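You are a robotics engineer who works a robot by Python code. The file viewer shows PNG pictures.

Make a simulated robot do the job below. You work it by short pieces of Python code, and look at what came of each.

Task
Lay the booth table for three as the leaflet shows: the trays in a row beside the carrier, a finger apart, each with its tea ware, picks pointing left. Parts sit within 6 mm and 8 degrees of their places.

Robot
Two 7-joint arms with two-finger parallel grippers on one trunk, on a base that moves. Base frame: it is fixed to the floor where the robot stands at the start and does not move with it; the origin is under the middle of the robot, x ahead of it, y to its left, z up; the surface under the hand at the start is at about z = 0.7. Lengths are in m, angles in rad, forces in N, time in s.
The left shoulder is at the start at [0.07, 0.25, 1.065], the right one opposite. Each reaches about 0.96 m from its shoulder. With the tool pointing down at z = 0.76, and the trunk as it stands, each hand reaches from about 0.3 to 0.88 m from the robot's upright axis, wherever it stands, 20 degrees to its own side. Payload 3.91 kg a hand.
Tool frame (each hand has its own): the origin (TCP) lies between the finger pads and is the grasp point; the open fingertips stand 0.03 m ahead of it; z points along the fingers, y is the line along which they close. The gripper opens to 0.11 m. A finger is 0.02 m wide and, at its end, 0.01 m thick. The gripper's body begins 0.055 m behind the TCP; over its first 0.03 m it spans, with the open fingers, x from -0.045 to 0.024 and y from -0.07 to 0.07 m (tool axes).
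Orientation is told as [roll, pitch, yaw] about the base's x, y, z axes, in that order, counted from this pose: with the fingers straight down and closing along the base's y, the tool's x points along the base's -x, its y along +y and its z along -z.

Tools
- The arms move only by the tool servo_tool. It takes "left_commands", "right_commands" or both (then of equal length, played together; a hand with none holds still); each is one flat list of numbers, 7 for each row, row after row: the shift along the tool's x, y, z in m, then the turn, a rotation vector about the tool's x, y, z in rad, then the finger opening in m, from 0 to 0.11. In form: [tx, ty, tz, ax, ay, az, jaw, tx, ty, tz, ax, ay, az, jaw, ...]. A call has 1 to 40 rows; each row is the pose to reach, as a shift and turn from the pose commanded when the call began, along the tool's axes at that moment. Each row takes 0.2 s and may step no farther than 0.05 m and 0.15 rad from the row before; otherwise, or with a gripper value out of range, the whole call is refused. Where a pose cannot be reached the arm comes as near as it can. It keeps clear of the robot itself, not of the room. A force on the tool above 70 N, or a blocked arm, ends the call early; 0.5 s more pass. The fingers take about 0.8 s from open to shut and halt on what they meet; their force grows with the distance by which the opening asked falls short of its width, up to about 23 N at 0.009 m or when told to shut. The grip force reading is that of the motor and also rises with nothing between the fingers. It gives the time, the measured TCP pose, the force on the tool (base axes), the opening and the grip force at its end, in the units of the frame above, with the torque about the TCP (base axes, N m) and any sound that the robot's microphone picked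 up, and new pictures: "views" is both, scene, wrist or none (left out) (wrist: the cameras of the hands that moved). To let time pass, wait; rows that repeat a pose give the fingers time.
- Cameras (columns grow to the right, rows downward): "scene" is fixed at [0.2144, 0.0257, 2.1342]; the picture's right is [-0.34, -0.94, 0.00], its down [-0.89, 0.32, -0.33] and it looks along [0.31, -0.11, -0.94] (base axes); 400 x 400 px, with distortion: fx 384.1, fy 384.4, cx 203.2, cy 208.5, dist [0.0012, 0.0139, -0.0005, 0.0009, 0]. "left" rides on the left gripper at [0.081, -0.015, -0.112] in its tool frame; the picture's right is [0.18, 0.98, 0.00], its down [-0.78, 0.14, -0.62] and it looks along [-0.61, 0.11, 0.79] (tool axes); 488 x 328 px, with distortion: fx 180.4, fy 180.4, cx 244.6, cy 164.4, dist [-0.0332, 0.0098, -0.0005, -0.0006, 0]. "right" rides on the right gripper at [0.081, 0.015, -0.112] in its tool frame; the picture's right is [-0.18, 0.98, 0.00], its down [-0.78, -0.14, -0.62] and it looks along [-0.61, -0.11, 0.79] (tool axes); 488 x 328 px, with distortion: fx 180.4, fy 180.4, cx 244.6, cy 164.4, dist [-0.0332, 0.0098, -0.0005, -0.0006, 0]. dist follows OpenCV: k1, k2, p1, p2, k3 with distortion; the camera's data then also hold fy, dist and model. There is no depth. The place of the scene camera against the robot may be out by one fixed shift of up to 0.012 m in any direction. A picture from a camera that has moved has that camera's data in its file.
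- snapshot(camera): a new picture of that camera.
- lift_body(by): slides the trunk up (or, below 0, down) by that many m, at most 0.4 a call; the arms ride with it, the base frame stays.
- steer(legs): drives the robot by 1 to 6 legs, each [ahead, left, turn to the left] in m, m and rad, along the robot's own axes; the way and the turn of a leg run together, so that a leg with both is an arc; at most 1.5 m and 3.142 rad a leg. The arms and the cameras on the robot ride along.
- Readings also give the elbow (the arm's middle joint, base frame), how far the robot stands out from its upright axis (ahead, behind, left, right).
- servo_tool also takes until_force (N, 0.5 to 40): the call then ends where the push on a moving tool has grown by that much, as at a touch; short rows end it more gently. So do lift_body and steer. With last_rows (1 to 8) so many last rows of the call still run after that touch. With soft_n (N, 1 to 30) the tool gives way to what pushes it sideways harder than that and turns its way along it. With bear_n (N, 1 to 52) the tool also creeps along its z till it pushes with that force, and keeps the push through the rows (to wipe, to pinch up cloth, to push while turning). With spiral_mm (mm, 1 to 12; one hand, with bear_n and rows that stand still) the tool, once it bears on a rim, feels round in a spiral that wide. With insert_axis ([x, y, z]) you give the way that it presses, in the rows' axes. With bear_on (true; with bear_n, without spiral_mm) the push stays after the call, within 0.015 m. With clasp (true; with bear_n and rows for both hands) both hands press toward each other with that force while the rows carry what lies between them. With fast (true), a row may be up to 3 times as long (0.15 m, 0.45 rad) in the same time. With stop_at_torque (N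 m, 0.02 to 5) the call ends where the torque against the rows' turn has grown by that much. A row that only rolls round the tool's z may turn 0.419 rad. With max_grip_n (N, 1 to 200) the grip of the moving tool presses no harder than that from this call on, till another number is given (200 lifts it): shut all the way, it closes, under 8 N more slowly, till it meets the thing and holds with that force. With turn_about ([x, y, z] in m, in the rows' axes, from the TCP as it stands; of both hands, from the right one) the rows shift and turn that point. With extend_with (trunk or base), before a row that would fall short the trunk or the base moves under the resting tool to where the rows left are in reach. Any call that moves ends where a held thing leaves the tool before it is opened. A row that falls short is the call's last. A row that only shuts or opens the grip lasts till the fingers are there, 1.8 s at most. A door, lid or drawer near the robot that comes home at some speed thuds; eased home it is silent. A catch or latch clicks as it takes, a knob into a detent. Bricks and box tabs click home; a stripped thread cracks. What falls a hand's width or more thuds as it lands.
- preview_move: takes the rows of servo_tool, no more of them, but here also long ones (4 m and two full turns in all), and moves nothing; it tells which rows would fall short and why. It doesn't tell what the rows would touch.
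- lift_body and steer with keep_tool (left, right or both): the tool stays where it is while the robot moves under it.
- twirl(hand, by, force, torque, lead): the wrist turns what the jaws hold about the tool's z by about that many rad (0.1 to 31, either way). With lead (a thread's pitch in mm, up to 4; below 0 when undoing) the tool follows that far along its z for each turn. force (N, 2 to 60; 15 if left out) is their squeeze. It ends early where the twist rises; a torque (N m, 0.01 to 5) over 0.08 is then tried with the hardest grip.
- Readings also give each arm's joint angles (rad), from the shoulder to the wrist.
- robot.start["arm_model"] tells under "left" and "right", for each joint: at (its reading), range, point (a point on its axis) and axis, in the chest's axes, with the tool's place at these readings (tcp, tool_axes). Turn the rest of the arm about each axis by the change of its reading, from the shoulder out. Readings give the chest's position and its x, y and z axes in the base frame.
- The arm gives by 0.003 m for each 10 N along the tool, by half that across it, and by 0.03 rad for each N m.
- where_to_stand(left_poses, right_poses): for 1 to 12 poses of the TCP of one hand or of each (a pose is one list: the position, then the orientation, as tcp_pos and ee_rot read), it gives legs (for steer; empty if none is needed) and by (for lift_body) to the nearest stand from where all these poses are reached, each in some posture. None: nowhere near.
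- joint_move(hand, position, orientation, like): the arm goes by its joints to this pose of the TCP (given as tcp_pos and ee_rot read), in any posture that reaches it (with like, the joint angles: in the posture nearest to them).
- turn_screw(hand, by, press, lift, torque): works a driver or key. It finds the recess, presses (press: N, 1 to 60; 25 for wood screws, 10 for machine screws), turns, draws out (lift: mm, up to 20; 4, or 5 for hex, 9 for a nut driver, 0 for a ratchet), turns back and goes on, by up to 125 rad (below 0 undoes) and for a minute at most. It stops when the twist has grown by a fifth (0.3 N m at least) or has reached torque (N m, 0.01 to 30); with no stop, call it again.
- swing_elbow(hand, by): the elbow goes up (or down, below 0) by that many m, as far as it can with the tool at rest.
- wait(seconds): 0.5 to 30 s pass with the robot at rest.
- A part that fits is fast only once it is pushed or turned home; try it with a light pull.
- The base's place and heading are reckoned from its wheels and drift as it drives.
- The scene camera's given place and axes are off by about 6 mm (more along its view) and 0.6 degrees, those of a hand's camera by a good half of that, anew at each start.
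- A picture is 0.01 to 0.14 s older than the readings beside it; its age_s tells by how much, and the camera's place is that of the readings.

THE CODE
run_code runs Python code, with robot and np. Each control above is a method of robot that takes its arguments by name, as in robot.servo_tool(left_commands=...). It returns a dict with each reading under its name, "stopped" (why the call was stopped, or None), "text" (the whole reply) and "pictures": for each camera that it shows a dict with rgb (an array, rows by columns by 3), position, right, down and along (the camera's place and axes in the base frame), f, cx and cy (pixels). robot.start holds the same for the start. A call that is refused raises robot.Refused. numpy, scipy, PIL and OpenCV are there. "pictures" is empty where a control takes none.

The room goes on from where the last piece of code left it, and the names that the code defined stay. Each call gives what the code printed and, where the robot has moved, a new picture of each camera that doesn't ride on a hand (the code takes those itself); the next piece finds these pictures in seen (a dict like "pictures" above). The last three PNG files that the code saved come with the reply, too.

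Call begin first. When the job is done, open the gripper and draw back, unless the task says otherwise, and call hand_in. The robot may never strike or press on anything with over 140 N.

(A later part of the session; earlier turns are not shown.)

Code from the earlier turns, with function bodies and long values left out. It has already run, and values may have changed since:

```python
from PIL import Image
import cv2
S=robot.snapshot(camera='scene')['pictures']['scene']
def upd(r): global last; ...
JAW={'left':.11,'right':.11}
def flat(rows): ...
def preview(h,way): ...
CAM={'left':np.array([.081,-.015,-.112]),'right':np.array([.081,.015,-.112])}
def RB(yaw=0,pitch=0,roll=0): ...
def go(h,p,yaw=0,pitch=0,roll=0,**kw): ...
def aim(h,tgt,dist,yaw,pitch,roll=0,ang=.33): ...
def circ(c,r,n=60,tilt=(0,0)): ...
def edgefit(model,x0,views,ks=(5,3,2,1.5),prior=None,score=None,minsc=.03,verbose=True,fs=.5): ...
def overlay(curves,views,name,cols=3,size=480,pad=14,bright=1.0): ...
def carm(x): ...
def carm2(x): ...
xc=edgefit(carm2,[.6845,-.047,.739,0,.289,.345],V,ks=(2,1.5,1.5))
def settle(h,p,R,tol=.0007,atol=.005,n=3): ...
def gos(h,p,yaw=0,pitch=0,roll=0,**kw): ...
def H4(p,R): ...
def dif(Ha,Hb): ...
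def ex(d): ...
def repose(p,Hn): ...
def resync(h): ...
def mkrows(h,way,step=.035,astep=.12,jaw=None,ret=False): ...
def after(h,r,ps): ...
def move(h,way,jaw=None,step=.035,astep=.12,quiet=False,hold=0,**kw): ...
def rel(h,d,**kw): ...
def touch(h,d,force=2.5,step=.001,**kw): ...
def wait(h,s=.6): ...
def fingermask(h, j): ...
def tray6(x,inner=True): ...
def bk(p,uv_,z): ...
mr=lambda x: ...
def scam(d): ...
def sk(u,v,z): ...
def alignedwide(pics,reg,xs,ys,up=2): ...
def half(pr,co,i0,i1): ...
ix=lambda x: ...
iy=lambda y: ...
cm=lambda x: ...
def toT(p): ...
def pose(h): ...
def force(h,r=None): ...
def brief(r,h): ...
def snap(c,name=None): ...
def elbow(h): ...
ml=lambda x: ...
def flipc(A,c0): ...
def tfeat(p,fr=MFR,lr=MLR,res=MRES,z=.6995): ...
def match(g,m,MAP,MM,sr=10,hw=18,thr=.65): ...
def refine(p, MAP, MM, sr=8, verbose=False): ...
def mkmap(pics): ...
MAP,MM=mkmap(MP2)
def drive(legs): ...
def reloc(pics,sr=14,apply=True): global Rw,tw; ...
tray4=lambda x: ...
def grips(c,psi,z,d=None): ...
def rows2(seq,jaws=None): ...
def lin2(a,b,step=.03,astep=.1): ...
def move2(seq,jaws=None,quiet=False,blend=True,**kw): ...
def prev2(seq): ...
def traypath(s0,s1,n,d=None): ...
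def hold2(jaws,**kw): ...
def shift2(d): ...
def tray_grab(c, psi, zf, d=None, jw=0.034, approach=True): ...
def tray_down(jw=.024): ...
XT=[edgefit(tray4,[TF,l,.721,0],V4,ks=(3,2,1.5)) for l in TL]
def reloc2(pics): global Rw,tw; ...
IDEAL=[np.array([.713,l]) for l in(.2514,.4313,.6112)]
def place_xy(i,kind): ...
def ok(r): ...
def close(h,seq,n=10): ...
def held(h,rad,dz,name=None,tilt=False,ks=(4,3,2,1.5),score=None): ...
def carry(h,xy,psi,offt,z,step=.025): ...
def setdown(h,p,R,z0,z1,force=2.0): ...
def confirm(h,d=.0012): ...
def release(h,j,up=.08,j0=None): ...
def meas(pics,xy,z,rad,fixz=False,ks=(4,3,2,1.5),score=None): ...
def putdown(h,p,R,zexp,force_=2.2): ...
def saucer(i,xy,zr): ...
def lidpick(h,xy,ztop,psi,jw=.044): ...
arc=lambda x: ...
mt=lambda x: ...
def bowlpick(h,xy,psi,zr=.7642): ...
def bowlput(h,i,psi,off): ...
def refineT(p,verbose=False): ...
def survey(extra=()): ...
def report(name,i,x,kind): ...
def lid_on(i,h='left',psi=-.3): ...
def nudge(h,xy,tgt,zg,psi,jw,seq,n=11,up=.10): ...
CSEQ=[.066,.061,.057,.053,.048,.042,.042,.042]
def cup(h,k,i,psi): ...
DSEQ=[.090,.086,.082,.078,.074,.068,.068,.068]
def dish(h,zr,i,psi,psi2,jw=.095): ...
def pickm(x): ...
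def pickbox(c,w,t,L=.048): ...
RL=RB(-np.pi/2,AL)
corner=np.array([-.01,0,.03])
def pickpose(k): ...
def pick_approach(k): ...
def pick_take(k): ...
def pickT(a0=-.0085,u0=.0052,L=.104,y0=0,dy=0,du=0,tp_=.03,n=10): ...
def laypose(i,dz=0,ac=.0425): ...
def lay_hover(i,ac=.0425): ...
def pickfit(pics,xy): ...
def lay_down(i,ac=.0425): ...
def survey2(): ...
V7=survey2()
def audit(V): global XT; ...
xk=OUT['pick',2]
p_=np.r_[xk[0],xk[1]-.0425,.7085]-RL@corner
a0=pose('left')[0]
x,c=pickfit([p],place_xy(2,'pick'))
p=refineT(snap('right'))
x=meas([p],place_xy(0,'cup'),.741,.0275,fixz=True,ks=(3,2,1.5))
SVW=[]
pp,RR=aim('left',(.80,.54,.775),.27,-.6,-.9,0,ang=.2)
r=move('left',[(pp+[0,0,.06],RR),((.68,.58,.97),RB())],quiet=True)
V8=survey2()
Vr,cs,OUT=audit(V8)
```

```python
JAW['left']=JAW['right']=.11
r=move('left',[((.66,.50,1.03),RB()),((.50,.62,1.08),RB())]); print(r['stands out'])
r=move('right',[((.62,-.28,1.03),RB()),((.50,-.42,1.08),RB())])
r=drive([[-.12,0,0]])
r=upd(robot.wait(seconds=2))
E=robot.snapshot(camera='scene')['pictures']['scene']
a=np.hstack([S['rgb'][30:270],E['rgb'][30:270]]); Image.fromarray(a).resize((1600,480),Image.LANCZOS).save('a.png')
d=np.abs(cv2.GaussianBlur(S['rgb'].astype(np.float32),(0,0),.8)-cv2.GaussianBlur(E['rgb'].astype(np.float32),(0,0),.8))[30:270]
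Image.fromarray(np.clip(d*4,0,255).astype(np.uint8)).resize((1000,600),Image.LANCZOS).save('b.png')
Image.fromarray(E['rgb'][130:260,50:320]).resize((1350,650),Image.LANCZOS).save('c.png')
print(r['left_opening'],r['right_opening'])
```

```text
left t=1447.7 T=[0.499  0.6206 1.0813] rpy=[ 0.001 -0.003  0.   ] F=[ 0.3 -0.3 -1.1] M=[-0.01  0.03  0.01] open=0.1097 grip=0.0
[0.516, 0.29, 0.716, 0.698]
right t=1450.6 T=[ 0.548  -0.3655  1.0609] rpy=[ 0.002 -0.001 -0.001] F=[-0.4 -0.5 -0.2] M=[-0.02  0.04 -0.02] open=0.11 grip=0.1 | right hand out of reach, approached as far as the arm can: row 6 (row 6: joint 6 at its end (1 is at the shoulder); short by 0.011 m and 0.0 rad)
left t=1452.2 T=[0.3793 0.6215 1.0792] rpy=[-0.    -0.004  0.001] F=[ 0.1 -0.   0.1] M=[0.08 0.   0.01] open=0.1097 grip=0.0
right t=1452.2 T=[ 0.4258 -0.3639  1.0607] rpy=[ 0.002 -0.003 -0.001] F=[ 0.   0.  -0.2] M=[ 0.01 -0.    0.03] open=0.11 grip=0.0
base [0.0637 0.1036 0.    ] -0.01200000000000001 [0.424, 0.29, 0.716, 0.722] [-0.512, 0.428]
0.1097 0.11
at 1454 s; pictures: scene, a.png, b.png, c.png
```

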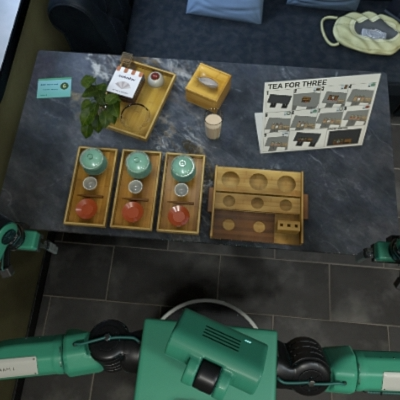

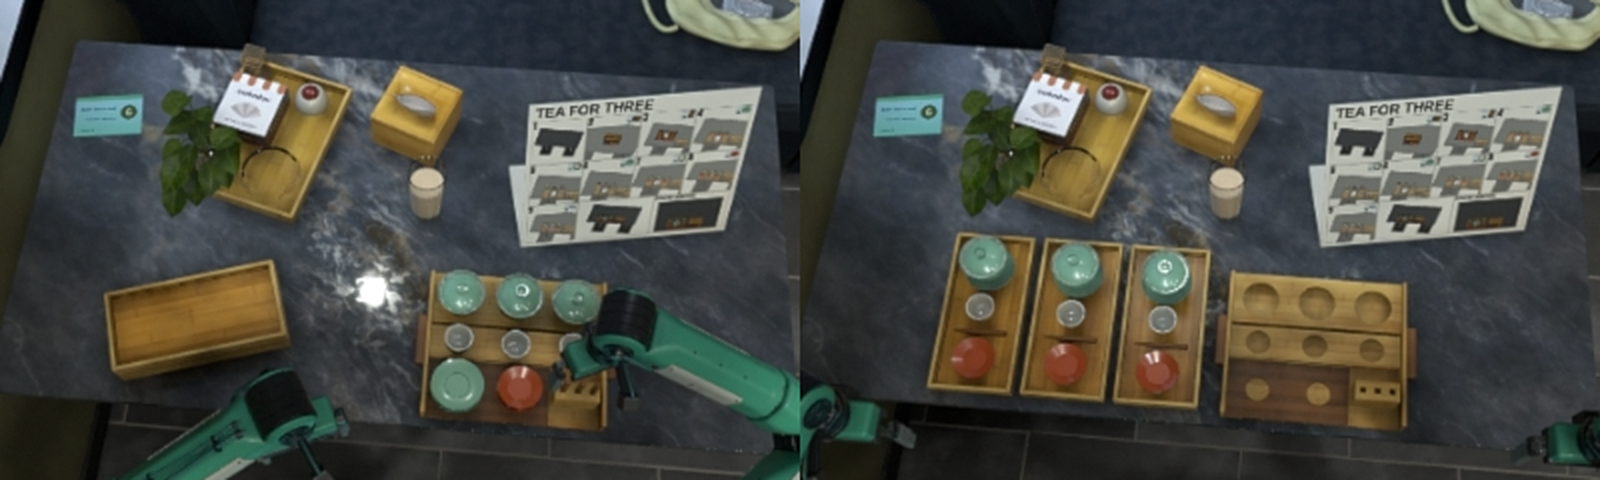

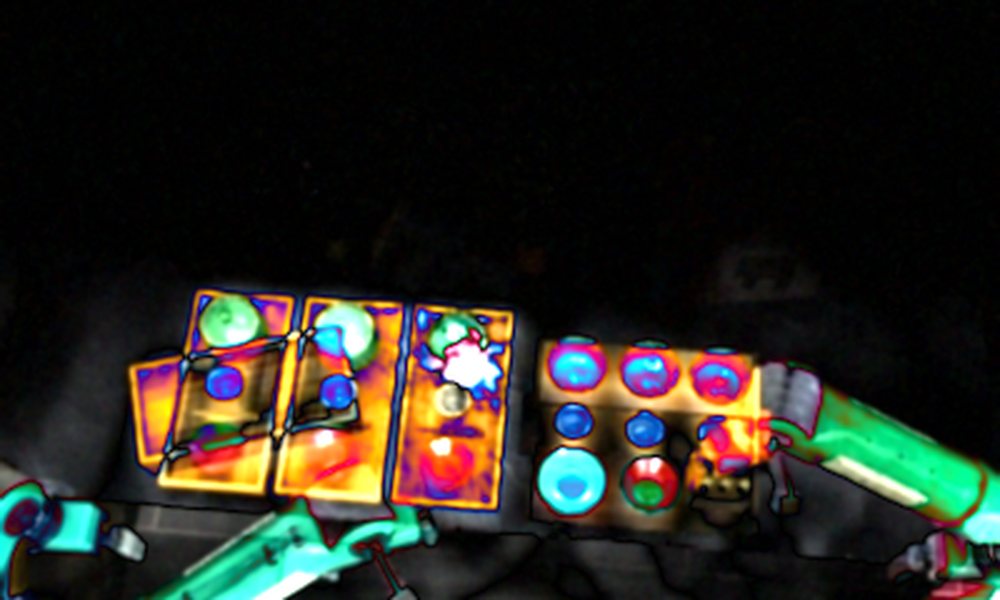

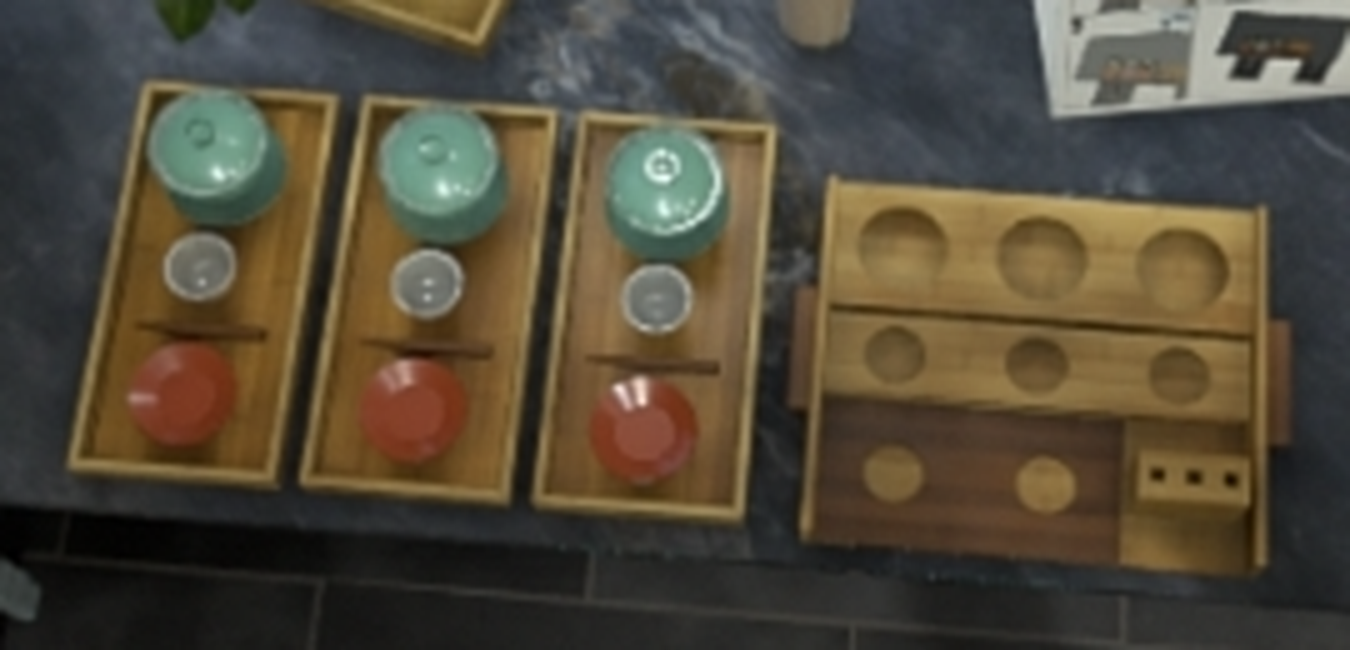

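Request:
hand_in()

```text
Handed in.
```

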